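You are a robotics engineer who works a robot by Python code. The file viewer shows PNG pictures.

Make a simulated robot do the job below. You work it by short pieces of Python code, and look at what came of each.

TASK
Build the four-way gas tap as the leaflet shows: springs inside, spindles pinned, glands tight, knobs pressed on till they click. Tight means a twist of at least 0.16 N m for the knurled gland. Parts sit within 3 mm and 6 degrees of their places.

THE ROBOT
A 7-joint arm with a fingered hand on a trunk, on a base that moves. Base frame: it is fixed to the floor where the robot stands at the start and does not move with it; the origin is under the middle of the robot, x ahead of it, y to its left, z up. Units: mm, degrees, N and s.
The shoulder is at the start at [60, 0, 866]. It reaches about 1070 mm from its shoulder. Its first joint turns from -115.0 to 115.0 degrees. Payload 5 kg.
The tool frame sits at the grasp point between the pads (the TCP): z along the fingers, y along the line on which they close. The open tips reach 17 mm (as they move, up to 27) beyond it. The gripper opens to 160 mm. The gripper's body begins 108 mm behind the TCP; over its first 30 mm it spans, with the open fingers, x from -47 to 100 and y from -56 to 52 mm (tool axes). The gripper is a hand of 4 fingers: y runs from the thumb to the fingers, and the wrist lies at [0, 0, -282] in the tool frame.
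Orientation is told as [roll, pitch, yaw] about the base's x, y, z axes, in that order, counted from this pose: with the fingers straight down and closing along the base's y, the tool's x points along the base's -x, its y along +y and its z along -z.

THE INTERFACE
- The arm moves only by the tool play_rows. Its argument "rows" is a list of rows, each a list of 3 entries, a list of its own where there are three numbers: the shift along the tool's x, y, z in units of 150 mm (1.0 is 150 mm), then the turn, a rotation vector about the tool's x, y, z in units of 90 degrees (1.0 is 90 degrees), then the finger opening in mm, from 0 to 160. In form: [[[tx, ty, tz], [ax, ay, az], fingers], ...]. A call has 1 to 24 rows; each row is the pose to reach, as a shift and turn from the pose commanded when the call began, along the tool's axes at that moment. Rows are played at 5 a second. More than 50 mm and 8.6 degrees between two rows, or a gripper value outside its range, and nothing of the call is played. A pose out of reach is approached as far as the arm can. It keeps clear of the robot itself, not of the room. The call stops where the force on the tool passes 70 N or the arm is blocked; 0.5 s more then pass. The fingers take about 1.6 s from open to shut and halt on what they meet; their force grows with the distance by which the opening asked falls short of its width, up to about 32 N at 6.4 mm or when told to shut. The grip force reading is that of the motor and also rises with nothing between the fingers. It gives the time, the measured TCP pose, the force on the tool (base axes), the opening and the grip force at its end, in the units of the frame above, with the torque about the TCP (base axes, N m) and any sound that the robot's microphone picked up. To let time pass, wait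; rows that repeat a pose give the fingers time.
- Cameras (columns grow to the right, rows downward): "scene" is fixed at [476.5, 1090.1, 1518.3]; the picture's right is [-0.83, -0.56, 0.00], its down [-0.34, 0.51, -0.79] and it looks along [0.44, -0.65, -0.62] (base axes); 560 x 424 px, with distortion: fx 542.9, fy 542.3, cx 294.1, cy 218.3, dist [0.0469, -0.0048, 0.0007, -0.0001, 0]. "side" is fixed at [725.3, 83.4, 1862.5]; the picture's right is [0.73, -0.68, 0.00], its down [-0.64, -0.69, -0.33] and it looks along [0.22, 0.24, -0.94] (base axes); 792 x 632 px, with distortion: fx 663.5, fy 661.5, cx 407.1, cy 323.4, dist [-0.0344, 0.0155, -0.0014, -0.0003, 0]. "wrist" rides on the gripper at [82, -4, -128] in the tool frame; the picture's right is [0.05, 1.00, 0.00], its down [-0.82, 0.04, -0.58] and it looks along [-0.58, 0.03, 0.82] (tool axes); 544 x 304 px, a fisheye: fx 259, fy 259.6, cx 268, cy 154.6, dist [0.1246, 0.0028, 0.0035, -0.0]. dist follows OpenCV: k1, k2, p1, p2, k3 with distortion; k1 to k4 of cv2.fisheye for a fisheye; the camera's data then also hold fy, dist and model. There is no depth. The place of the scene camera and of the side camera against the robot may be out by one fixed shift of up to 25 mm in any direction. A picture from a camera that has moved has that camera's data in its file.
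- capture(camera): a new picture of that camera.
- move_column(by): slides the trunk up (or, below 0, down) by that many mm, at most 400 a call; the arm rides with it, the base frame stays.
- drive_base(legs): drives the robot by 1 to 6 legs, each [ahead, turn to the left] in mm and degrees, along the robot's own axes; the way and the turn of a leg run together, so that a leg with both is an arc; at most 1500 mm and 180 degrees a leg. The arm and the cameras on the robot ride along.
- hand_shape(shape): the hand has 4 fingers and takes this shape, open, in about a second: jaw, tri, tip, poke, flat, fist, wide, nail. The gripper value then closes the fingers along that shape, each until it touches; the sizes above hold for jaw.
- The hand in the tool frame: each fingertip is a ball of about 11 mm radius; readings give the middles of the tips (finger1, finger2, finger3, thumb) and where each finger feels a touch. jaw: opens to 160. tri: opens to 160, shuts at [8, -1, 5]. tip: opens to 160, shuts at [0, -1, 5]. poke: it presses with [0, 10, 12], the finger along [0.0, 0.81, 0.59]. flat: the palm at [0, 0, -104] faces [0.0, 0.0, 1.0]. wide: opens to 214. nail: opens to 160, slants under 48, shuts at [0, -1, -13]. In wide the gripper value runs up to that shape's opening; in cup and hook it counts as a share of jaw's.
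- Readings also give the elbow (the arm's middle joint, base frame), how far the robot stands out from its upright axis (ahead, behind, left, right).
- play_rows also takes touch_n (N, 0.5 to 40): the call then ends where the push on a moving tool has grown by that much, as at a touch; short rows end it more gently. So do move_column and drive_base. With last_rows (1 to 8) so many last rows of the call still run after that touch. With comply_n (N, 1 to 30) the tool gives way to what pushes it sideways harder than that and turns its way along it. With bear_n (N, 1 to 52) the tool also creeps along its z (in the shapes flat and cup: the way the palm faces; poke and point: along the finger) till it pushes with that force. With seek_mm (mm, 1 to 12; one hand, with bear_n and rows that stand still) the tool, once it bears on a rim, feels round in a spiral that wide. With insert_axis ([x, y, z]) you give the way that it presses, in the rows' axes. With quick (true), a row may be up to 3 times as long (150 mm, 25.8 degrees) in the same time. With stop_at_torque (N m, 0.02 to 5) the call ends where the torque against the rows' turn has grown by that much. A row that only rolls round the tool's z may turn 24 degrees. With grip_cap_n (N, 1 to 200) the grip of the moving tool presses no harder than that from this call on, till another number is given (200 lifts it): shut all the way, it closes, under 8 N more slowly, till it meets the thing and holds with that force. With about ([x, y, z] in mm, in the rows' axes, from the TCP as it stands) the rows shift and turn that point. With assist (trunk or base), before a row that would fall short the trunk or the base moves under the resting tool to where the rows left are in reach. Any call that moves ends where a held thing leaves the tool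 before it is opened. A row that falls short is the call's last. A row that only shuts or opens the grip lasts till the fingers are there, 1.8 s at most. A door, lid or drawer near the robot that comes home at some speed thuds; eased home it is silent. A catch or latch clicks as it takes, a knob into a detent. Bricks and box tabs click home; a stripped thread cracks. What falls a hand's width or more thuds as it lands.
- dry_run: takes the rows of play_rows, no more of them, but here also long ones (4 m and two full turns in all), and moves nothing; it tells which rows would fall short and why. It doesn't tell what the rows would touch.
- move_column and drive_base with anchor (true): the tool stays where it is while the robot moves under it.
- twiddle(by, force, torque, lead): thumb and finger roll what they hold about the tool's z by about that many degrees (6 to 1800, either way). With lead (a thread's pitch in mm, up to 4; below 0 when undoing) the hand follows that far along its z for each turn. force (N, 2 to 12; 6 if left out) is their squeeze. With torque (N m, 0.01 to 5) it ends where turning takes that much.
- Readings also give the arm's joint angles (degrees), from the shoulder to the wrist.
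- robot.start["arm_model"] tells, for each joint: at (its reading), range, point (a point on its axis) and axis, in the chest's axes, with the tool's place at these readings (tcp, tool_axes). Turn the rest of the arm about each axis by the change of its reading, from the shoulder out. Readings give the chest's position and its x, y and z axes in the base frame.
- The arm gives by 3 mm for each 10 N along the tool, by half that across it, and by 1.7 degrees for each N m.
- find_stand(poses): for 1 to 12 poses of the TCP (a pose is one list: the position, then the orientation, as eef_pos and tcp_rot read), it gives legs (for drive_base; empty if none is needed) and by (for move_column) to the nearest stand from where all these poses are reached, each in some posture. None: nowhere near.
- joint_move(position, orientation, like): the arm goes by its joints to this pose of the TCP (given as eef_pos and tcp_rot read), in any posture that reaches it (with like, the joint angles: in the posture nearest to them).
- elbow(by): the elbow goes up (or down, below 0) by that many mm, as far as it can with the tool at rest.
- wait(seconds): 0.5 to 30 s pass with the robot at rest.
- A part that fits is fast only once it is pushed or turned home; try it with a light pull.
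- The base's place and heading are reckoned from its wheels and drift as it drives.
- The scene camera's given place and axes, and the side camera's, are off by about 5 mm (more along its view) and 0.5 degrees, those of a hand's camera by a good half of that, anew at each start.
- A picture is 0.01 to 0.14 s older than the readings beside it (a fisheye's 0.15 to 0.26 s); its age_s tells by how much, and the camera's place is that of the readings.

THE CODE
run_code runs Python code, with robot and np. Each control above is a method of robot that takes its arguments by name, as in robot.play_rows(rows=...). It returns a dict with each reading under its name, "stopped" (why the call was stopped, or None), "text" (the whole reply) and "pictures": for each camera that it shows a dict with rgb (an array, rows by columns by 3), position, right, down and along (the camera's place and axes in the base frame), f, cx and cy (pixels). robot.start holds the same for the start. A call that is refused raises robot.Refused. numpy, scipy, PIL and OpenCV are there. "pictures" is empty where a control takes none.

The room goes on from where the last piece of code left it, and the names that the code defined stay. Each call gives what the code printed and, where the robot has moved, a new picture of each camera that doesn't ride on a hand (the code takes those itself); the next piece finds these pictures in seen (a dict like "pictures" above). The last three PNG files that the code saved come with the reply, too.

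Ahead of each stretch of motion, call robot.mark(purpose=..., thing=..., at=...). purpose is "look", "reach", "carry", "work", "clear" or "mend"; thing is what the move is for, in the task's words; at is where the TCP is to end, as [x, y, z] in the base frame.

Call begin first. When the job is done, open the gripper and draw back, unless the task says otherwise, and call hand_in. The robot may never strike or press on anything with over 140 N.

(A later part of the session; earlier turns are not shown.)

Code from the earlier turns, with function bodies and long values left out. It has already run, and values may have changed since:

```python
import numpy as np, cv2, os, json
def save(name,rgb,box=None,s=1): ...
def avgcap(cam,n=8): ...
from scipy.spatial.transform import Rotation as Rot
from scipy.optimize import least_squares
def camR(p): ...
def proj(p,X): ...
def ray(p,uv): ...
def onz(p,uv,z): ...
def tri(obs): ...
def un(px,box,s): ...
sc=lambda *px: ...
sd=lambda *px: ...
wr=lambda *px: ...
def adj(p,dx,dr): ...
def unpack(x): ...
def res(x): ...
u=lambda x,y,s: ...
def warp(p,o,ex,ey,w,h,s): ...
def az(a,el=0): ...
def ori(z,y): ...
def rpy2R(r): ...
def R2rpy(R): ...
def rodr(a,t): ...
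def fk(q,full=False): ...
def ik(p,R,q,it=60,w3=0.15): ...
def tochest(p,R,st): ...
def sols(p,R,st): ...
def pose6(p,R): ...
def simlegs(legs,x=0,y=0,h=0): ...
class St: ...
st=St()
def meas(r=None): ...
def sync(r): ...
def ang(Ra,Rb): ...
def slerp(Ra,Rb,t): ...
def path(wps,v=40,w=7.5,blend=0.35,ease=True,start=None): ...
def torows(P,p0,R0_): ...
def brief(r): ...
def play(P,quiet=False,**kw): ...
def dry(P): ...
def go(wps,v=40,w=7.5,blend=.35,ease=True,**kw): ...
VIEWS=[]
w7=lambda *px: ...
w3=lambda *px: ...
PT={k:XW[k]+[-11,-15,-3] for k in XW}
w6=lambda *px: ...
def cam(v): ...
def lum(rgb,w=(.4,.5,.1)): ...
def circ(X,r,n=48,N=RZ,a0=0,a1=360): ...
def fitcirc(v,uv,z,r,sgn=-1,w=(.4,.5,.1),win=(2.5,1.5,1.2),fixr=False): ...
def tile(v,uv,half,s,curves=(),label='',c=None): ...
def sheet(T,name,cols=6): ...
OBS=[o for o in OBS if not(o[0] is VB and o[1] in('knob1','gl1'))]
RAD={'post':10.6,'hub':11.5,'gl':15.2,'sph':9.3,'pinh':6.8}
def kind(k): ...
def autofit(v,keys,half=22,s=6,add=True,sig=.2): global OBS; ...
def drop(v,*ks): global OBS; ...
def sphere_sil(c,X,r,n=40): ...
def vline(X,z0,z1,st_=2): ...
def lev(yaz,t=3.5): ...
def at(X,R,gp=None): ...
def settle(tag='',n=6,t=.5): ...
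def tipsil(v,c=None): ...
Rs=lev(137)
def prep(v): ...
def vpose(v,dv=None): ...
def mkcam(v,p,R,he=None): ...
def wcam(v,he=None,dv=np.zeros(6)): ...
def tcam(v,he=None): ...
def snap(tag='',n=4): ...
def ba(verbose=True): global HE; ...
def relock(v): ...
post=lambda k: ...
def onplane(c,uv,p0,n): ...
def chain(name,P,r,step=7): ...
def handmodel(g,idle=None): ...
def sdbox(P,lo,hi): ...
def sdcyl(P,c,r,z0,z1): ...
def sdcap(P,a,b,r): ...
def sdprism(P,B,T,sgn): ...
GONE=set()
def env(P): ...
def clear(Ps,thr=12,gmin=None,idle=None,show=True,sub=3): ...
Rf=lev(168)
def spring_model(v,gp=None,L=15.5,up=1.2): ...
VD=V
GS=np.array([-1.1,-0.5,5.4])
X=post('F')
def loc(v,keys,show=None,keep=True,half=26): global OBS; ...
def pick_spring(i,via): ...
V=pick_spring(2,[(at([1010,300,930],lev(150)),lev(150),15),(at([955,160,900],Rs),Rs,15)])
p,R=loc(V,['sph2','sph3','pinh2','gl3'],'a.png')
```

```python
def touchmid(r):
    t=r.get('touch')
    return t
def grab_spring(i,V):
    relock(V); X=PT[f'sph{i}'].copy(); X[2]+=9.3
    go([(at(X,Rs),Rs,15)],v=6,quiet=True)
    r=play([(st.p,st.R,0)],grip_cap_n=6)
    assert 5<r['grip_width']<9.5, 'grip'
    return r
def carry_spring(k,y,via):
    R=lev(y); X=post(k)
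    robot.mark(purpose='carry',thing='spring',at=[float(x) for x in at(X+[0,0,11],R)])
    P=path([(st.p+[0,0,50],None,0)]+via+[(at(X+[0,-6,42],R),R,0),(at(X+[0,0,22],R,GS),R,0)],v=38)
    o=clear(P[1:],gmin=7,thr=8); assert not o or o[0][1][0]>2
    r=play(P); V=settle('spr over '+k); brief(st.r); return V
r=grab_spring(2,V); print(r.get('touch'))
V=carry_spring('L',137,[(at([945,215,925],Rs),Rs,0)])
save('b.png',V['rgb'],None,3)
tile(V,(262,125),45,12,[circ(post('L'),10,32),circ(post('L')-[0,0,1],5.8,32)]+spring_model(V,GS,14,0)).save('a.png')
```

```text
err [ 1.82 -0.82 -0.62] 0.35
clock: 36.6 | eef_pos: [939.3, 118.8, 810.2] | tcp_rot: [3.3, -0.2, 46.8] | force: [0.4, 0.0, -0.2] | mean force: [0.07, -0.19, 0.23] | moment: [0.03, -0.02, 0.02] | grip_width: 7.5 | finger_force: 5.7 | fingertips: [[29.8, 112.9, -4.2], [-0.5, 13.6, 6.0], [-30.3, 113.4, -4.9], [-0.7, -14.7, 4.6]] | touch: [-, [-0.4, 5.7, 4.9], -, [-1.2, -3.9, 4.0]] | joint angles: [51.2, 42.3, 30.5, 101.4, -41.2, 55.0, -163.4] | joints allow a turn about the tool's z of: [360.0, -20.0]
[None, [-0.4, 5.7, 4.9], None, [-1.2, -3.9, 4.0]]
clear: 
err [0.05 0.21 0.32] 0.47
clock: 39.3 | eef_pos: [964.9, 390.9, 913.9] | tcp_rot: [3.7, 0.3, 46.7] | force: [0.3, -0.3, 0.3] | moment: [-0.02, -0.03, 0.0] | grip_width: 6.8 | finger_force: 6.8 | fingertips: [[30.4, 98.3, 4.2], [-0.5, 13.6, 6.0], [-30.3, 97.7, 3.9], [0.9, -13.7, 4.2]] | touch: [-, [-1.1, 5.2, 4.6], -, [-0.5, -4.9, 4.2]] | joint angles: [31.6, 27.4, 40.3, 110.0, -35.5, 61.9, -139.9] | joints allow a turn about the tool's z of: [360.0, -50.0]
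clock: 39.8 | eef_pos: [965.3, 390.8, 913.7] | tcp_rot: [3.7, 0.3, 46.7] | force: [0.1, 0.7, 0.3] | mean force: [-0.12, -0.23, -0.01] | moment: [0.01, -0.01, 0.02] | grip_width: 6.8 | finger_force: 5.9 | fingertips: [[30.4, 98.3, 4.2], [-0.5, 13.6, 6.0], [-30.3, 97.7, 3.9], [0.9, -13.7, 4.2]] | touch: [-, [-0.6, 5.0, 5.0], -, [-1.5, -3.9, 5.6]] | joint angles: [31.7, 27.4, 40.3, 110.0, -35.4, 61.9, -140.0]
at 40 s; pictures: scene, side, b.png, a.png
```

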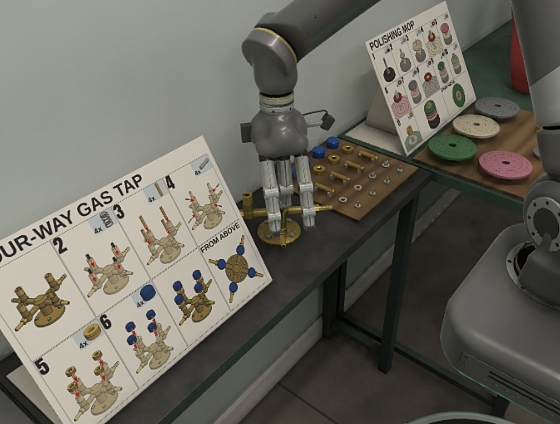

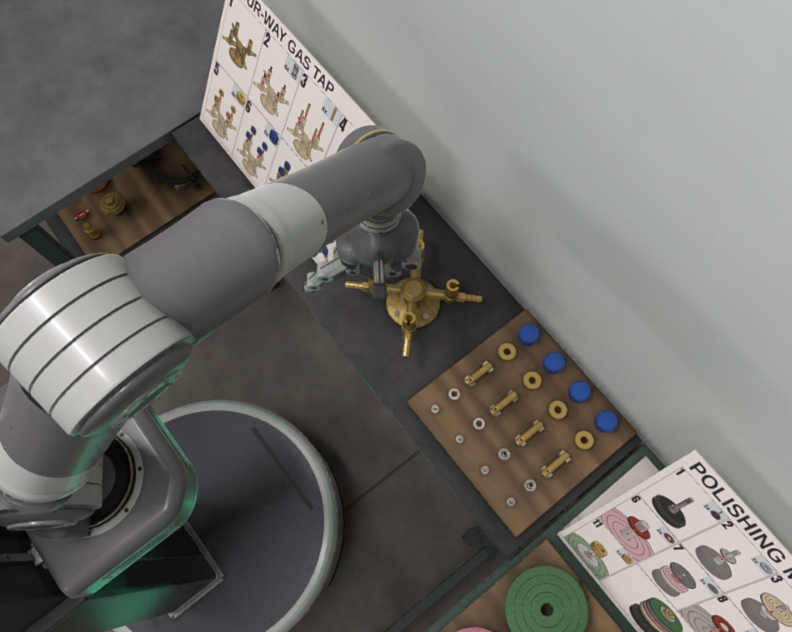

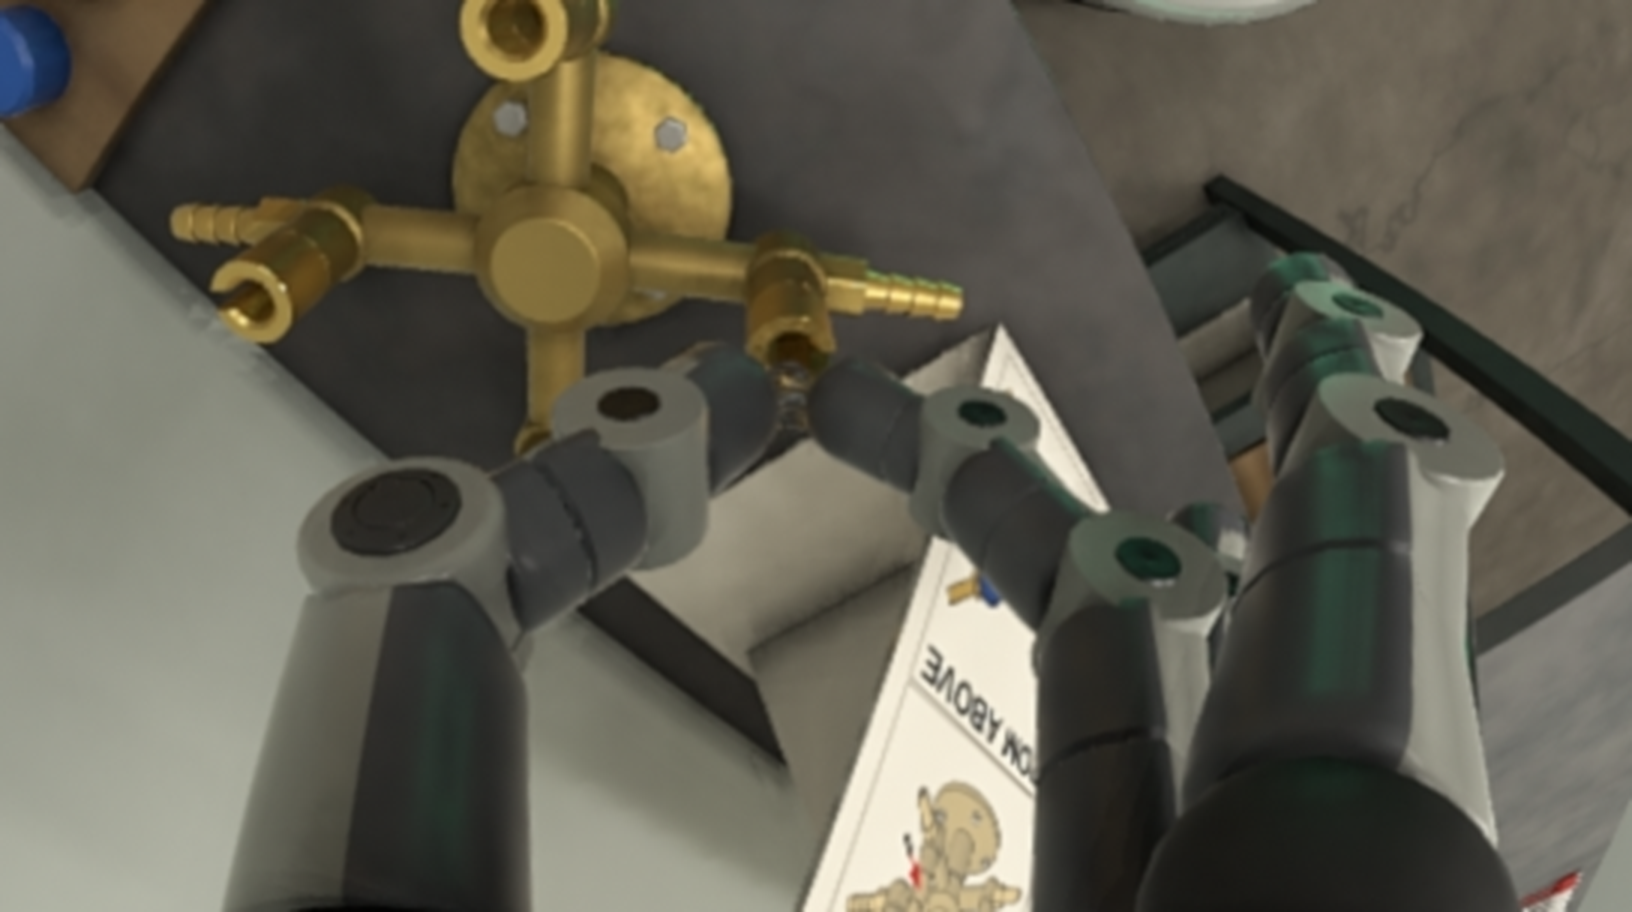

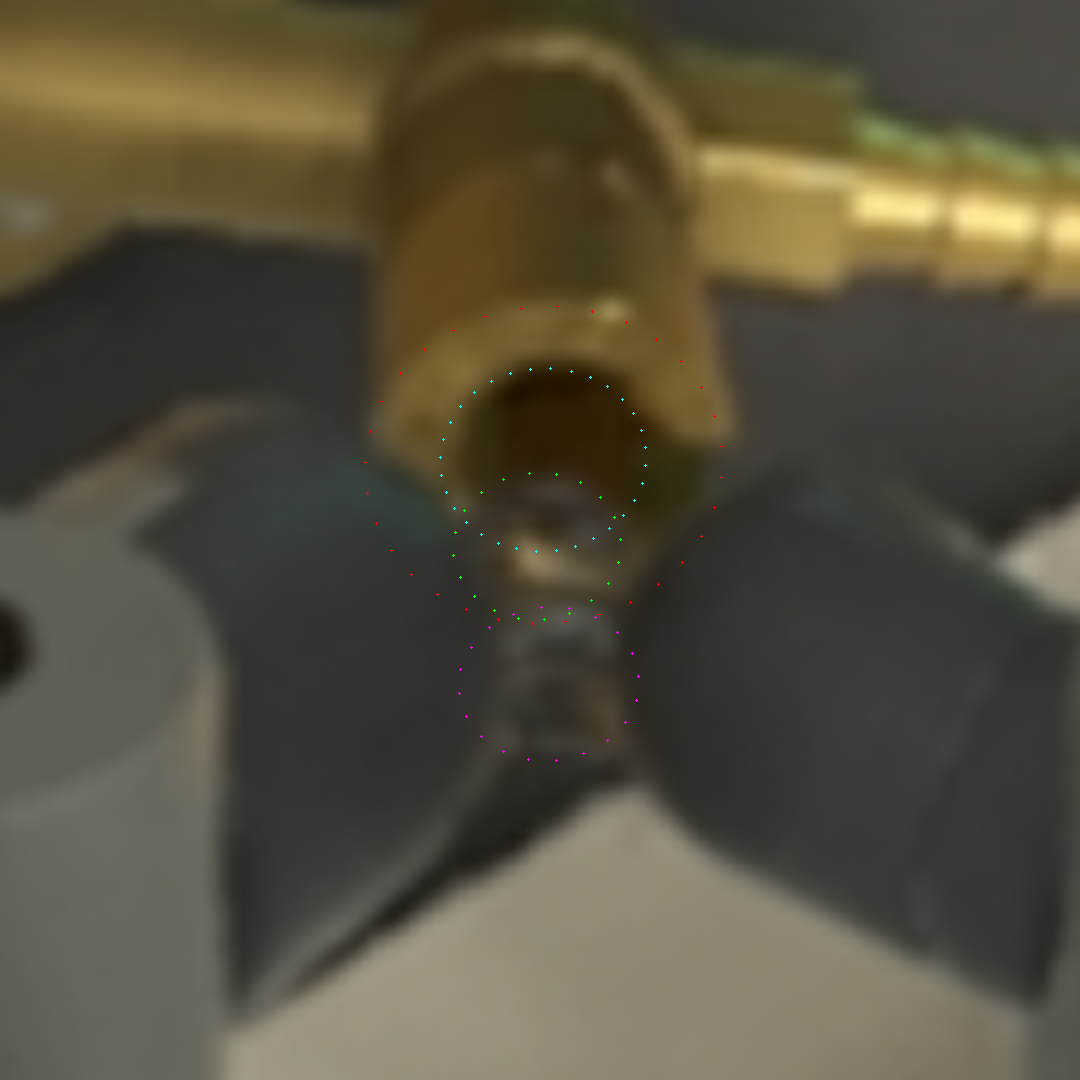

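```python
def seat_spring(V,k,keys,gs):
    loc(V,keys,'c.png'); R=st.R.copy(); relock(V); X=post(k); print('lateral',at(X+[0,0,22],R,gs)-st.p)
    r=go([(at(X+[0,0,17],R,gs),R,0),(at(X+[0,0,10.5],R,gs),R,0)],v=4,touch_n=2)
    V=settle('spr in '+k); p,R_=loc(V,keys); print('spring-post',p+R_@gs-X, st.r['mean force'])
    tile(V,(262,135),45,12,[circ(X,10,32),circ(X-[0,0,1],5.8,32)]+spring_model(V,gs,14,0)).save('a.png')
    return V,p+R_@gs-X
V,e=seat_spring(V,'L',['postR','hub','postNear'],np.array([-1.0,0.2,5.2]))
```

```text
loc spr over L dv [ 0.94 -0.33  0.27  0.   -0.03 -0.  ] true-cmd [ 1.7  -0.64  0.66] [ 0.    0.26 -0.3 ] res [ 0.05 -0.01 -0.14  0.1   0.02 -0.05] [('postR', np.float64(10.15), 45), ('hub', np.float64(14.15), 48), ('postNear', np.float64(10.08), 30)]
lateral [-1.13  0.25 -0.91]
err [-0.42 -0.5  -1.03] 0.36
clock: 41.2 | eef_pos: [965.0, 389.8, 900.8] | tcp_rot: [3.3, 0.0, 46.7] | force: [0.0, -0.8, -0.1] | moment: [0.03, 0.0, -0.02] | grip_width: 6.8 | finger_force: 5.7 | fingertips: [[30.4, 98.3, 4.2], [-0.5, 13.6, 6.0], [-30.3, 97.7, 3.9], [0.9, -13.7, 4.2]] | touch: [-, [-0.8, 5.1, 5.3], -, [-1.0, -4.9, 5.3]] | joint angles: [31.3, 28.2, 39.8, 111.1, -35.7, 59.3, -138.5] | joints allow a turn about the tool's z of: [360.0, -50.0]
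loc spr in L dv [ 0.26  0.07  0.97 -0.01 -0.02  0.03] true-cmd [-0.28 -0.15  0.14] [-0.08 -0.15 -0.21] res [ 0.01  0.07 -0.02  0.01 -0.   -0.05] [('postR', np.float64(10.11), 44), ('hub', np.float64(14.09), 46), ('postNear', np.float64(10.04), 33)]
spring-post [-0.26 -0.16 10.63] [-0.32, -0.1, 0.12]
at 42 s; pictures: scene, side, c.png, a.png
```

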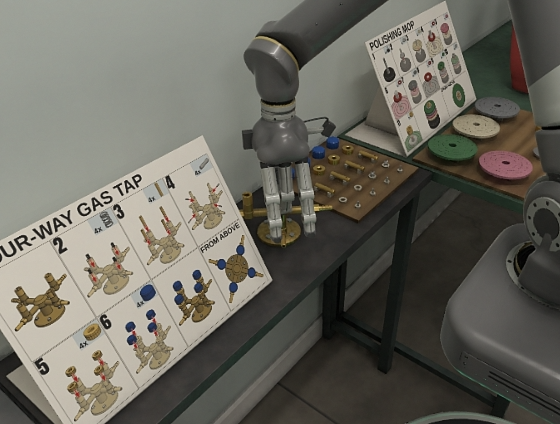

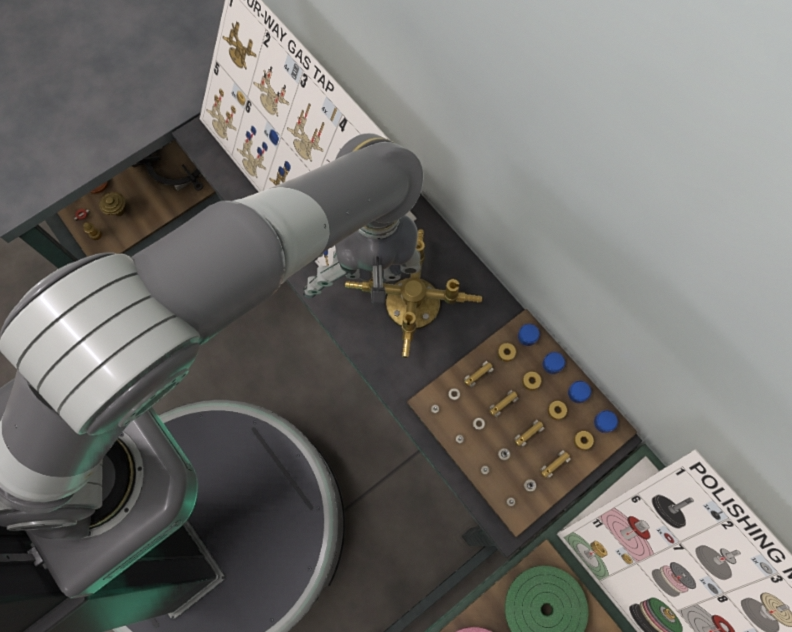

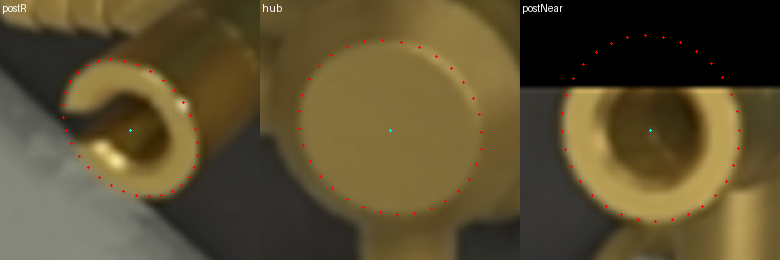

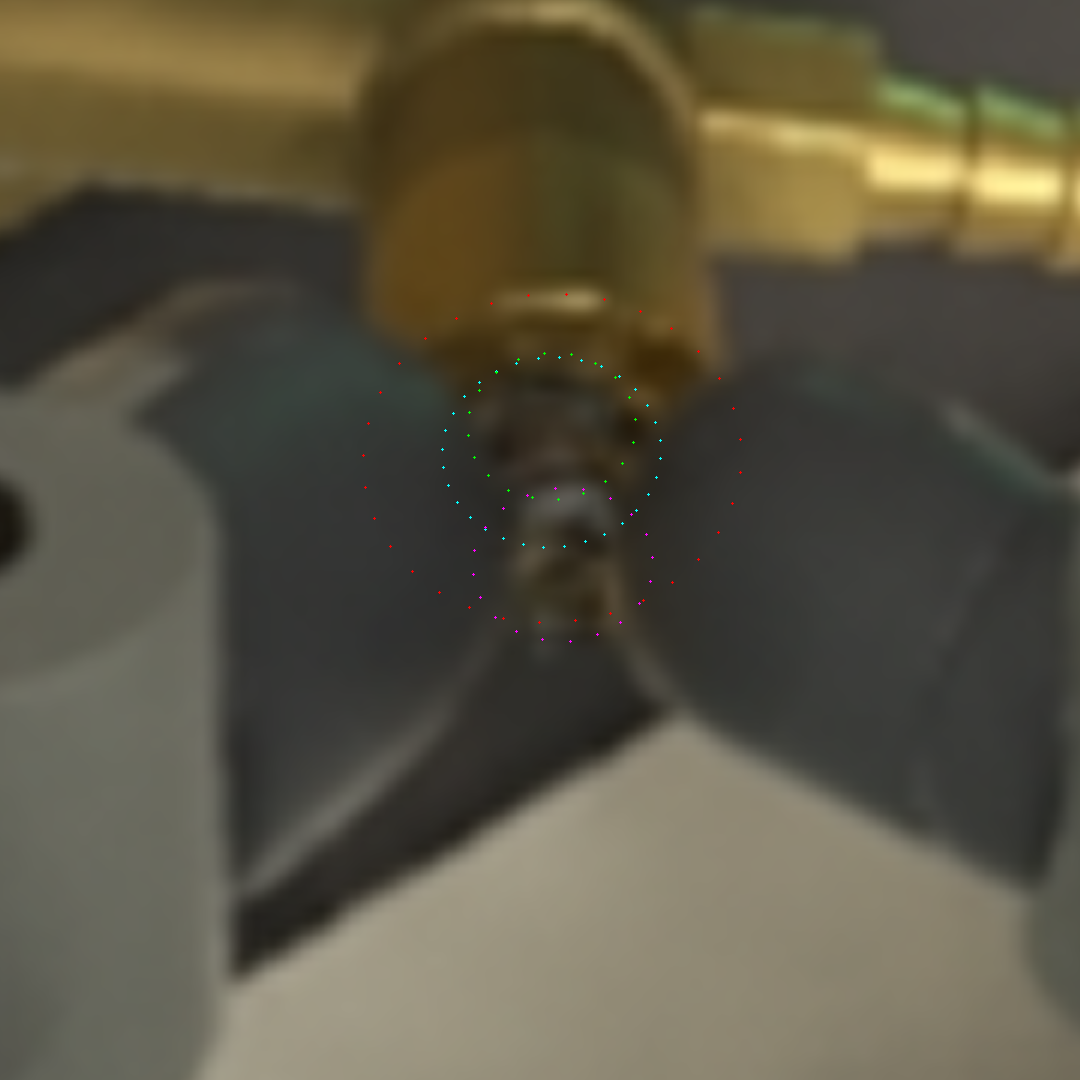

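```python
def release(thing,g,up=25):
    robot.mark(purpose='clear',thing=thing,at=[float(x) for x in st.p+[0,0,up]])
    return play([(st.p,st.R,g)],quiet=True)
release('spring',15)
V=pick_spring(3,[(st.p+[0,0,32],None,15),(at([945,230,925],Rs),Rs,15),(at([935,90,890],Rs),Rs,15)])
loc(V,['sph3','sph4','pinh3','gl4'],'a.png')
tile(V,(262,125),55,10,[circ(PT['sph3'],9.1,32),circ(PT['sph3']+[0,0,10],4.5,20)]+tipsil(V)).save('b.png')
```

```text
clear: tipT-spindle3 6.2@12, tipF-postL 7.5@0, tipT-postL 7.9@0
err [ 1.41 -1.25 -1.22] 0.14
clock: 46.1 | eef_pos: [933.7, 56.7, 821.5] | tcp_rot: [3.4, 0.0, 46.9] | force: [-0.6, -0.3, 0.8] | moment: [-0.03, 0.0, -0.03] | grip_width: 14.8 | finger_force: 0.1 | fingertips: [[30.5, 125.2, -15.2], [-0.6, 18.0, 6.0], [-30.0, 125.0, -14.9], [-0.3, -19.2, 3.7]] | joint angles: [57.1, 45.4, 33.1, 94.7, -45.3, 61.2, -170.2] | joints allow a turn about the tool's z of: [360.0, -10.0]
loc spr3 near dv [-1.2  -0.02 -0.01  0.02  0.02  0.03] true-cmd [ 0.19 -0.38 -0.83] [ 0.02 -0.12 -0.23] res [ 0.18  0.51 -0.1   0.01 -0.03 -0.22  0.03 -0.08] [('sph3', np.float64(9.15), 40), ('sph4', np.float64(9.08), 48), ('pinh3', np.float64(6.29), 47), ('gl4', np.float64(14.39), 48)]
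at 47 s; pictures: scene, side, a.png, b.png
```

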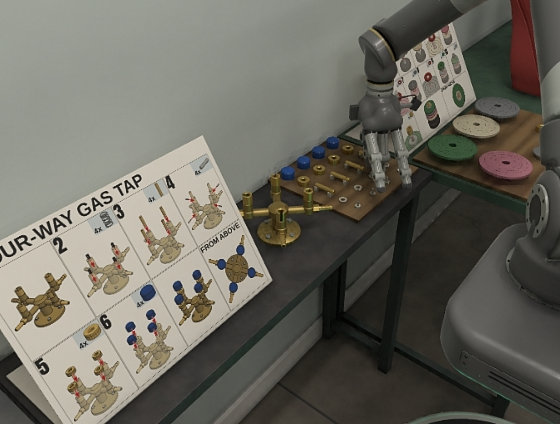

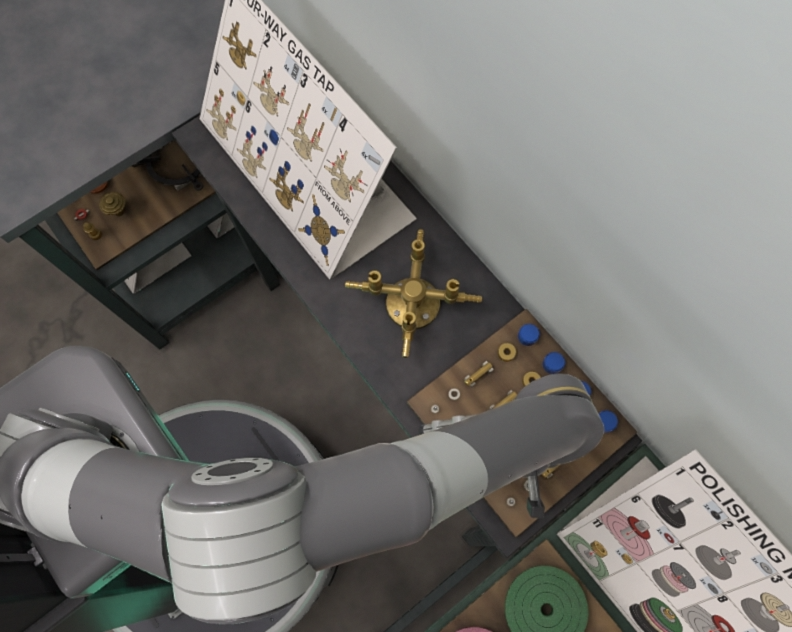

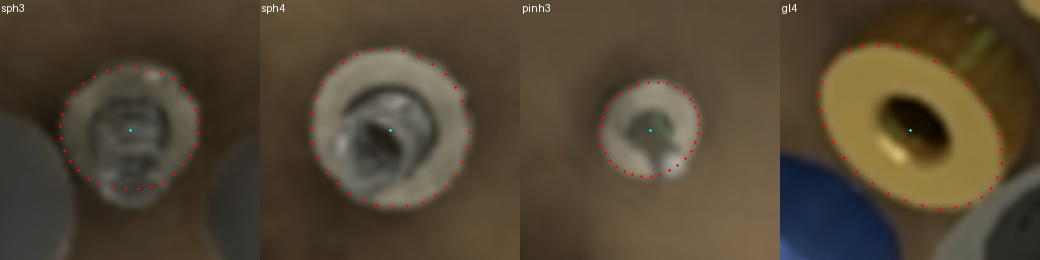

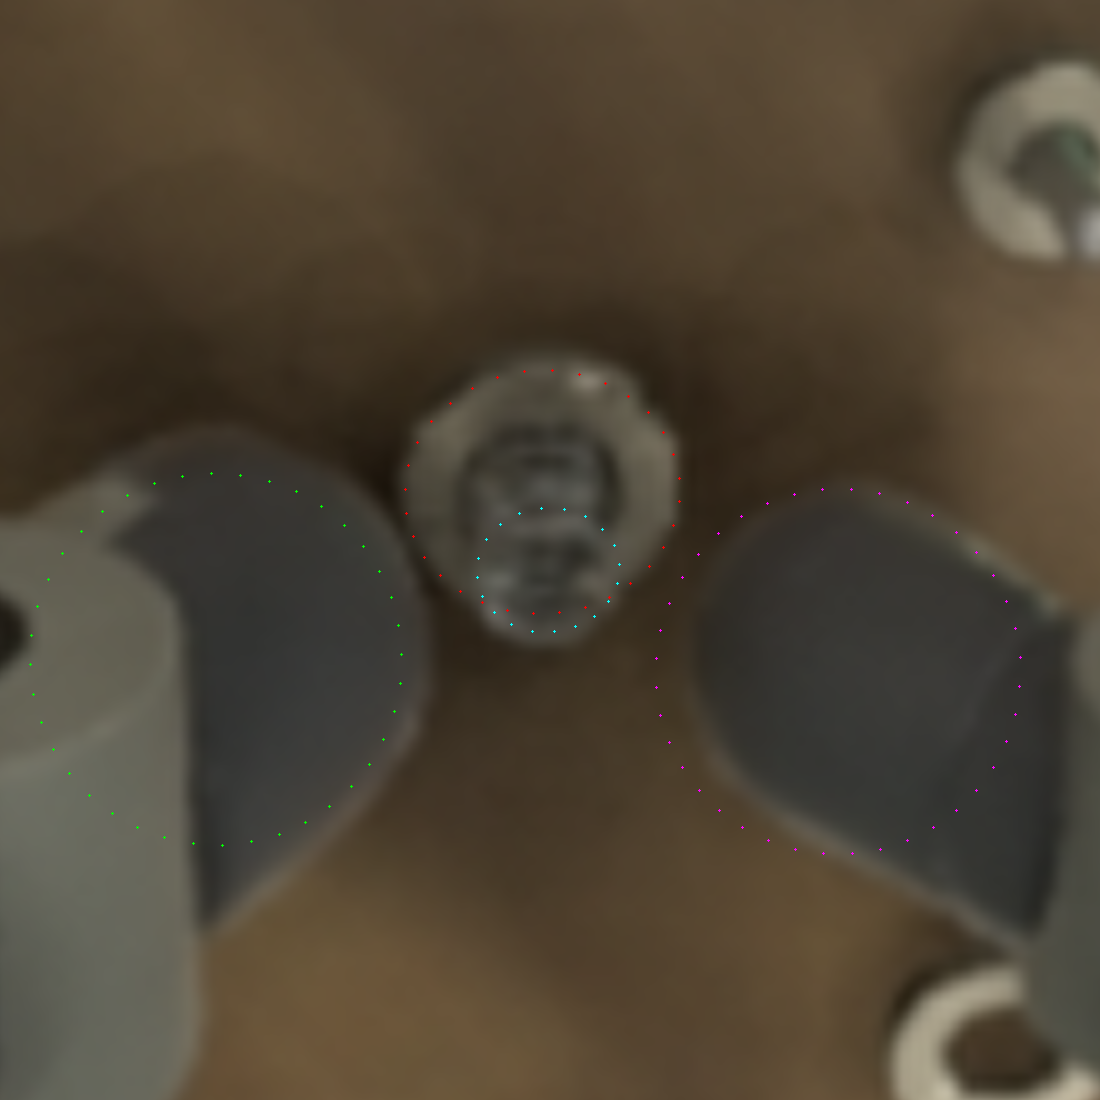

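```python
def tipsil(v,c=None):
    c=c or cam(v); f=v['r']['fingertips']; p,R=vpose(v); return [sphere_sil(c,p+R@np.array(f[i]),11) for i in(1,3)]
r=grab_spring(3,V); t1=r['touch']
V=carry_spring('R',132,[(at([990,170,920],Rs),Rs,0)])
t2=st.r['touch']; gs=np.mean([t1[1],t1[3],t2[1],t2[3]],0); print(gs)
save('b.png',V['rgb'],None,3)
tile(V,(262,125),45,12,[circ(post('R'),10,32),circ(post('R')-[0,0,1],5.8,32)]+spring_model(V,gs,14,0)).save('a.png')
```

```text
err [ 1.31 -1.25 -0.12] 0.3
clock: 49.0 | eef_pos: [933.6, 56.7, 810.7] | tcp_rot: [3.3, -0.1, 47.2] | force: [-0.5, 0.2, 0.0] | mean force: [-0.02, 0.05, 0.3] | moment: [0.0, 0.03, -0.03] | grip_width: 6.7 | finger_force: 5.4 | fingertips: [[29.9, 113.4, -5.8], [0.1, 13.2, 6.2], [-30.1, 113.7, -4.8], [0.1, -14.8, 3.8]] | touch: [-, [-1.1, 3.9, 5.1], -, [-0.7, -5.1, 5.5]] | joint angles: [56.9, 46.4, 32.7, 94.9, -45.6, 59.9, -169.7] | joints allow a turn about the tool's z of: [360.0, -10.0]
clear: 
err [-2.67 -0.23 -1.2 ] 0.2
clock: 51.7 | eef_pos: [1042.1, 295.4, 912.4] | tcp_rot: [3.5, 0.0, 42.2] | force: [-0.5, 0.7, -0.1] | moment: [0.03, 0.0, 0.0] | grip_width: 6.4 | finger_force: 5.8 | fingertips: [[30.7, 99.9, 2.9], [0.1, 13.2, 6.2], [-30.1, 99.8, 2.9], [0.1, -14.8, 3.8]] | touch: [-, [-1.2, 4.0, 5.0], -, [-0.9, -5.2, 4.7]] | joint angles: [34.6, 38.6, 38.4, 92.3, -43.5, 71.3, -146.0] | joints allow a turn about the tool's z of: [360.0, -30.0]
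clock: 52.2 | eef_pos: [1042.0, 295.5, 912.5] | tcp_rot: [3.5, 0.0, 42.3] | force: [-0.2, 0.6, -0.1] | mean force: [-0.31, 0.11, -0.05] | moment: [-0.02, 0.01, 0.01] | grip_width: 6.4 | finger_force: 5.8 | fingertips: [[30.7, 99.9, 2.9], [0.1, 13.2, 6.2], [-30.1, 99.8, 2.9], [0.1, -14.8, 3.8]] | touch: [-, [-1.4, 4.5, 5.6], -, [-0.8, -4.3, 5.6]] | joint angles: [34.7, 38.6, 38.4, 92.4, -43.4, 71.3, -146.0]
[-1.   -0.25  5.45]
at 52 s; pictures: scene, side, b.png, a.png
```

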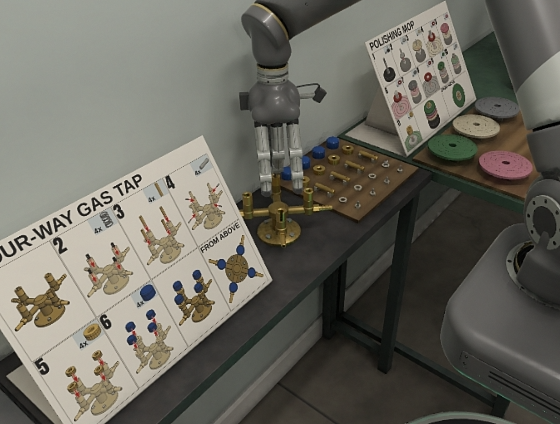

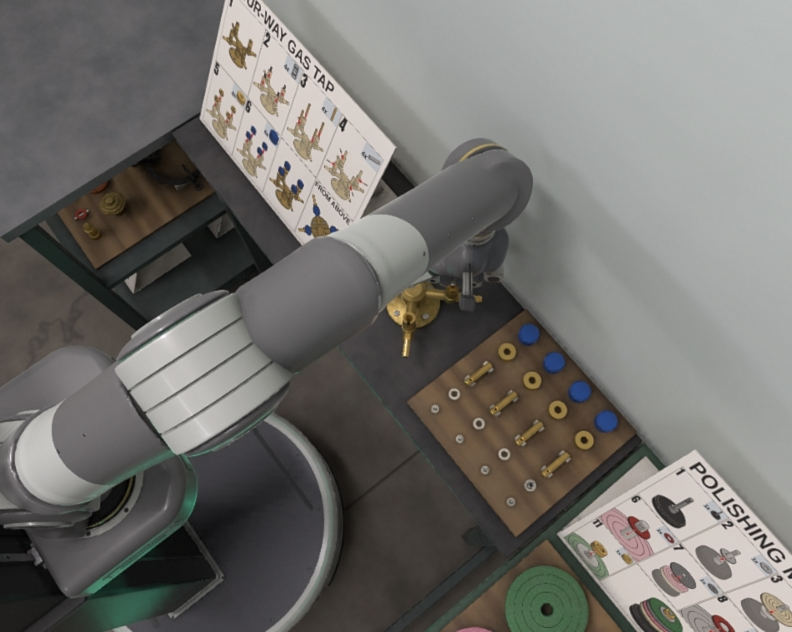

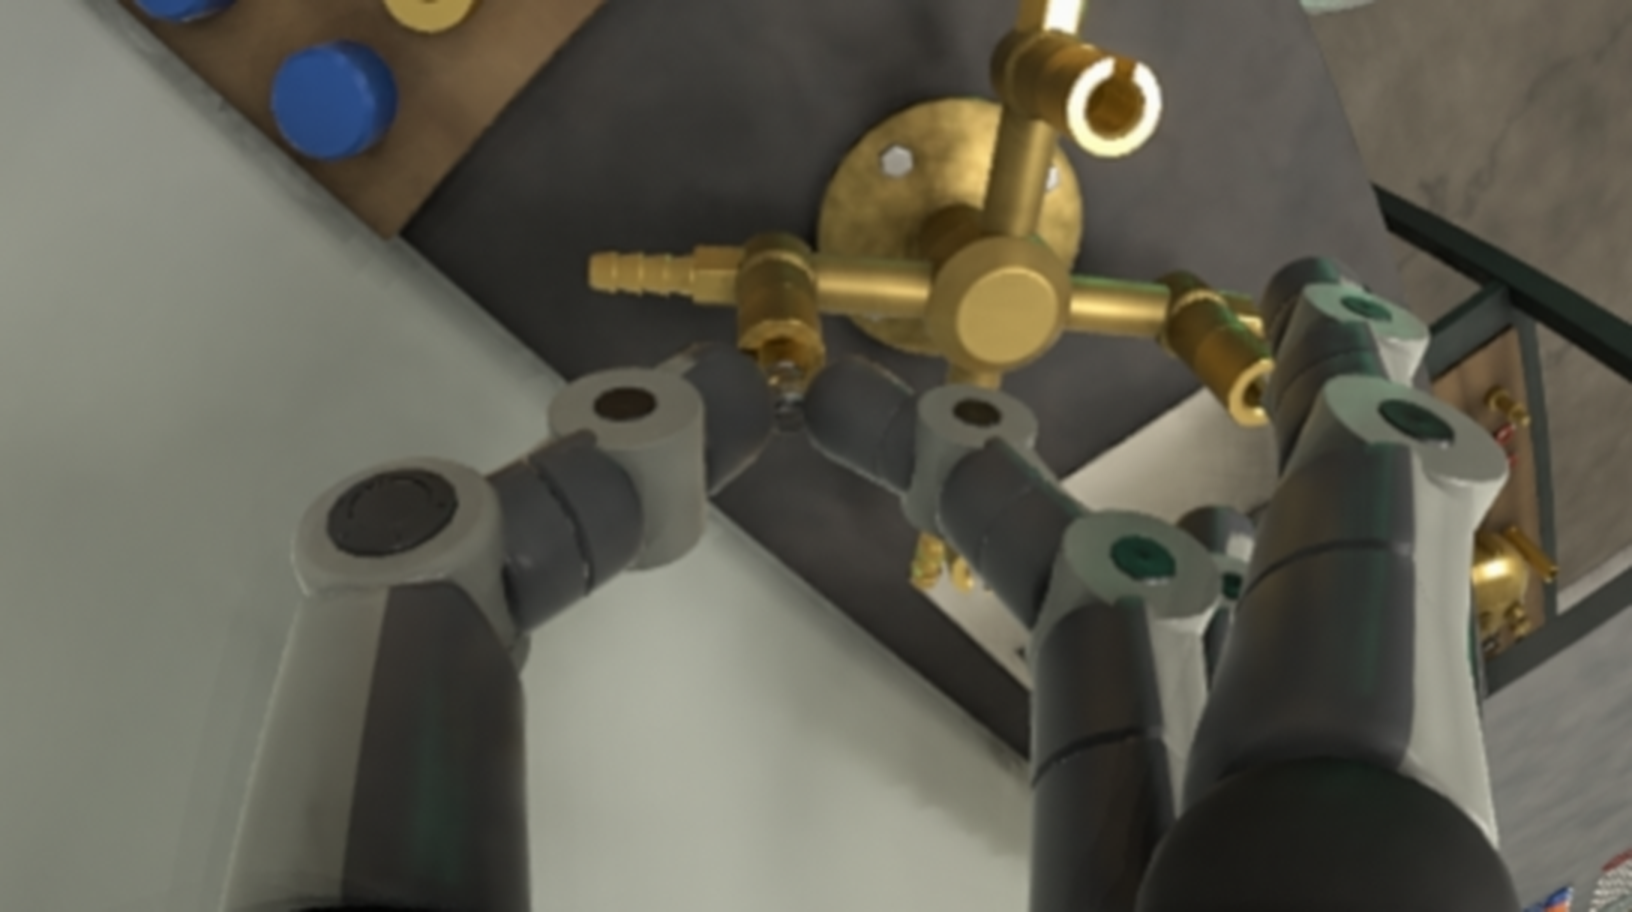

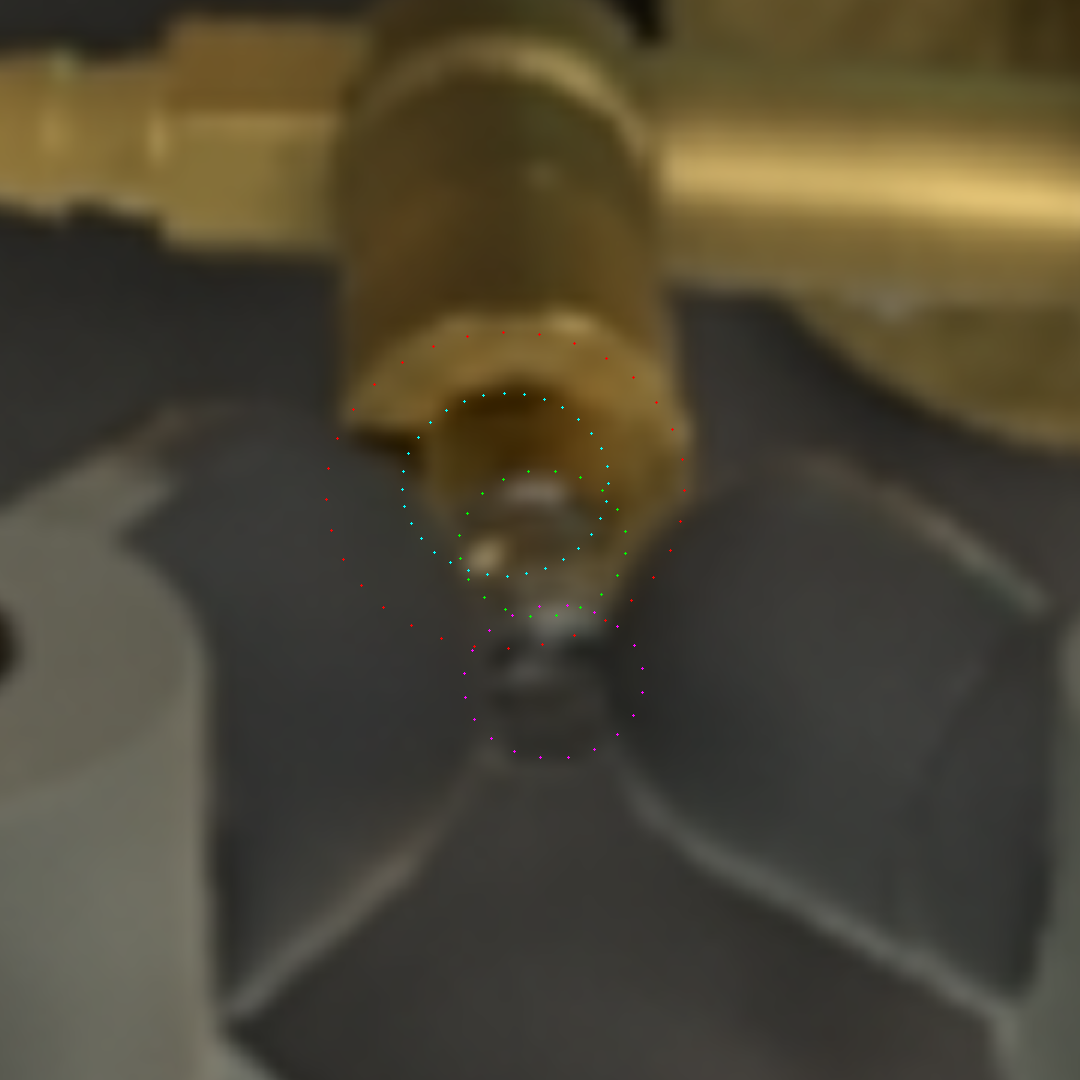

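```python
V,e=seat_spring(V,'R',['postNear','hub','postR'],np.array([-1.0,-0.5,5.4]))
```

```text
loc spr over R dv [ 0.86  0.36  0.69  0.03 -0.02 -0.05] true-cmd [-0.77  0.84 -0.  ] [ 0.06 -0.05  0.23] res [ 0.03 -0.06 -0.07  0.5   0.02 -0.07] [('postNear', np.float64(9.98), 48), ('hub', np.float64(14.04), 48), ('postR', np.float64(10.31), 30)]
lateral [ 0.84 -0.77  0.  ]
err [ 0.95  0.7  -1.8 ] 0.3
clock: 53.6 | eef_pos: [1045.8, 296.4, 900.3] | tcp_rot: [3.5, 0.0, 42.3] | force: [-0.3, 0.1, 0.1] | moment: [-0.02, -0.01, 0.0] | grip_width: 6.4 | finger_force: 6.4 | fingertips: [[30.7, 99.9, 2.9], [0.1, 13.2, 6.2], [-30.1, 99.8, 2.9], [0.1, -14.8, 3.8]] | touch: [-, [-1.0, 4.8, 4.9], -, [-1.7, -4.7, 5.3]] | joint angles: [34.5, 39.6, 38.0, 92.5, -43.6, 70.0, -145.4] | joints allow a turn about the tool's z of: [360.0, -30.0]
loc spr in R dv [ 0.3  -0.74  1.85  0.09  0.04 -0.08] true-cmd [ 0.47 -0.84  1.36] [0.13 0.03 0.23] res [ 0.02  0.03  0.28  0.31 -0.38 -0.28] [('postNear', np.float64(10.06), 48), ('hub', np.float64(14.16), 48), ('postR', np.float64(10.38), 14)]
spring-post [ 0.46 -0.82 11.86] [-0.15, 0.52, 0.28]
at 54 s; pictures: scene, side, c.png, a.png
```

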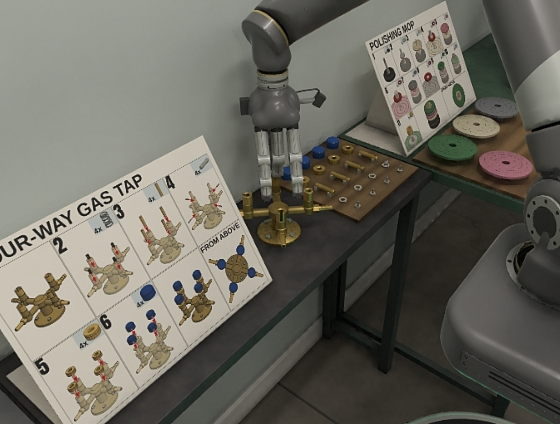

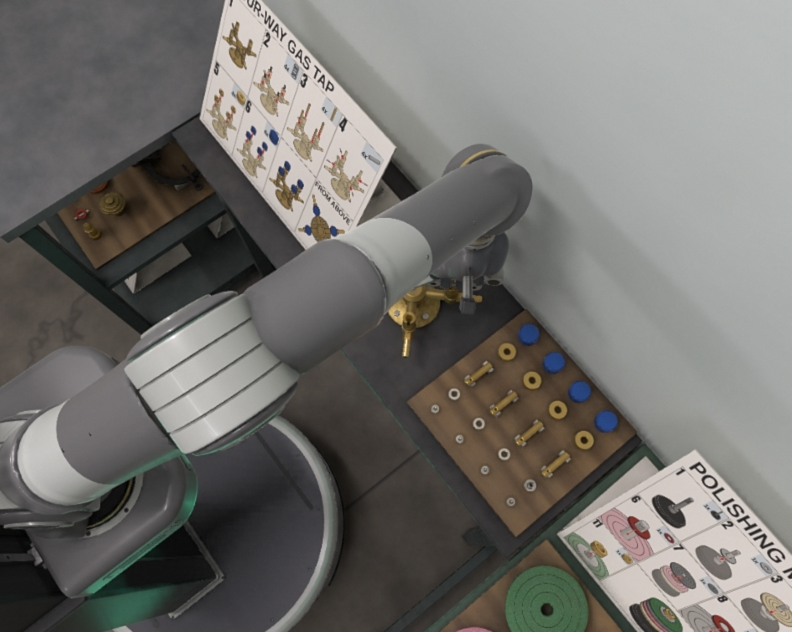

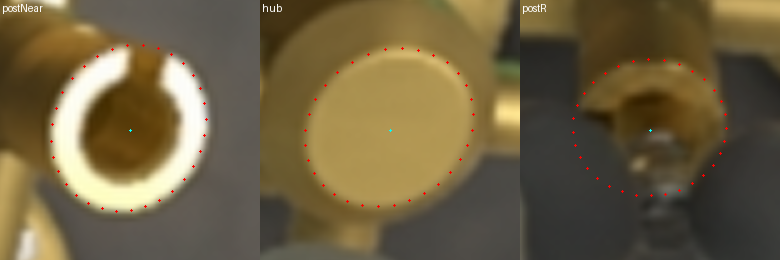

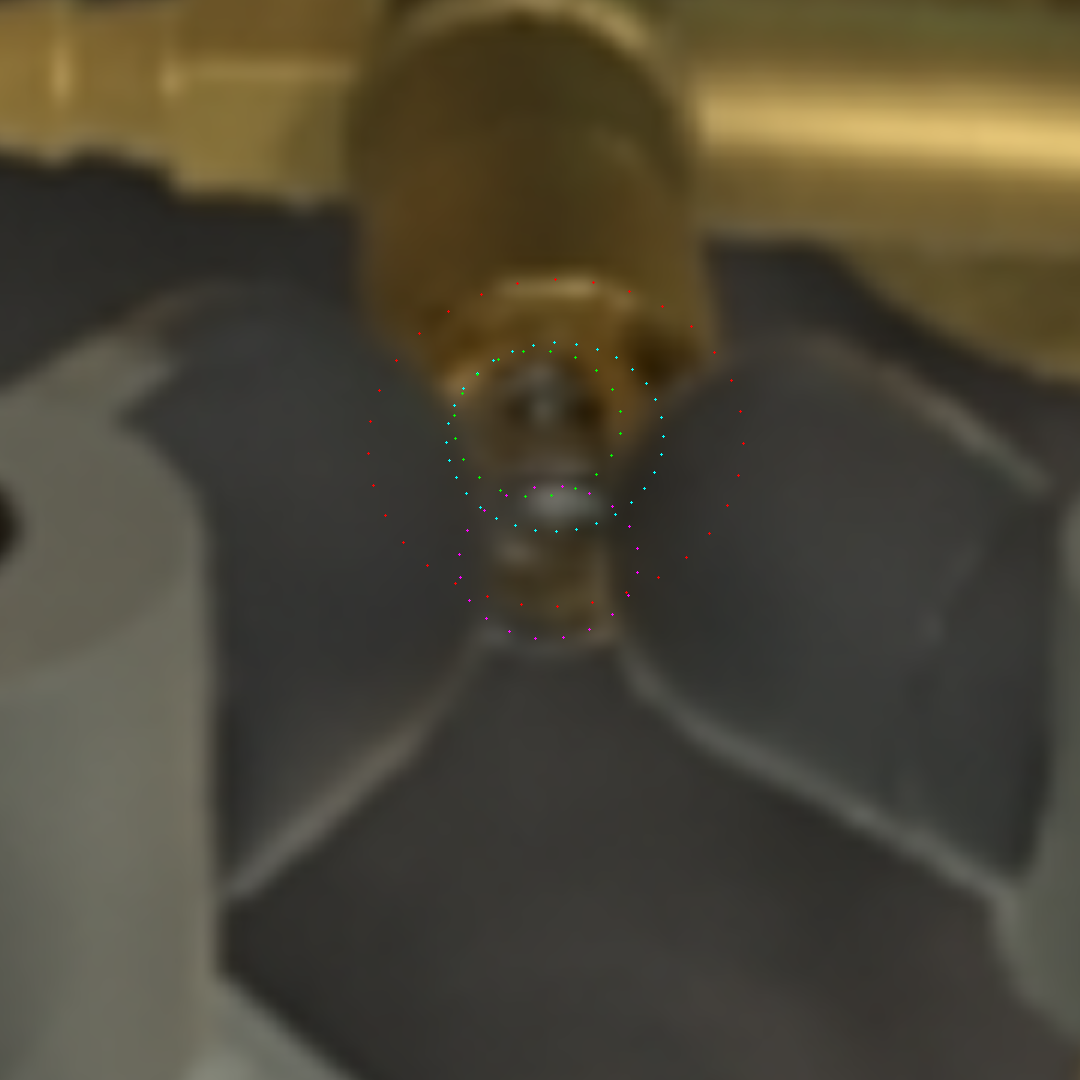

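```python
drop(VIEWS[-1],'postR'); drop(VIEWS[-2],'postR')
release('spring',15)
V=pick_spring(4,[(st.p+[0,0,30],None,15),(at([1000,200,925],Rs),Rs,15),(at([935,30,885],Rs),Rs,15)])
loc(V,['sph4','pinh4'],'a.png')
tile(V,(262,125),55,10,[circ(PT['sph4'],9.1,32),circ(PT['sph4']+[0,0,11],4.5,20)]+tipsil(V)).save('b.png'); save('c.png',V['rgb'],None,3)
```

```text
clear: tipT-spindle4 6.2@11
err [-1.14 -0.59 -1.23] 0.37
clock: 58.3 | eef_pos: [925.9, -4.3, 821.5] | tcp_rot: [3.2, 0.1, 47.2] | force: [-0.5, -0.7, -1.1] | moment: [-0.01, 0.0, -0.04] | grip_width: 15.6 | finger_force: 0.1 | fingertips: [[29.5, 123.1, -13.5], [0.0, 19.2, 5.4], [-29.3, 124.9, -14.8], [0.7, -19.9, 4.1]] | joint angles: [70.4, 56.6, 50.6, 86.8, -67.0, 74.1, -170.6] | joints allow a turn about the tool's z of: [360.0, 0.0]
loc spr4 near dv [-0.12  0.06  0.02 -0.   -0.02  0.05] true-cmd [-0.77 -0.52  0.09] [-0.26 -0.16  0.25] res [ 0.12  0.28 -0.1  -0.25] [('sph4', np.float64(9.04), 41), ('pinh4', np.float64(6.35), 47)]
at 59 s; pictures: scene, side, a.png, b.png, c.png
```

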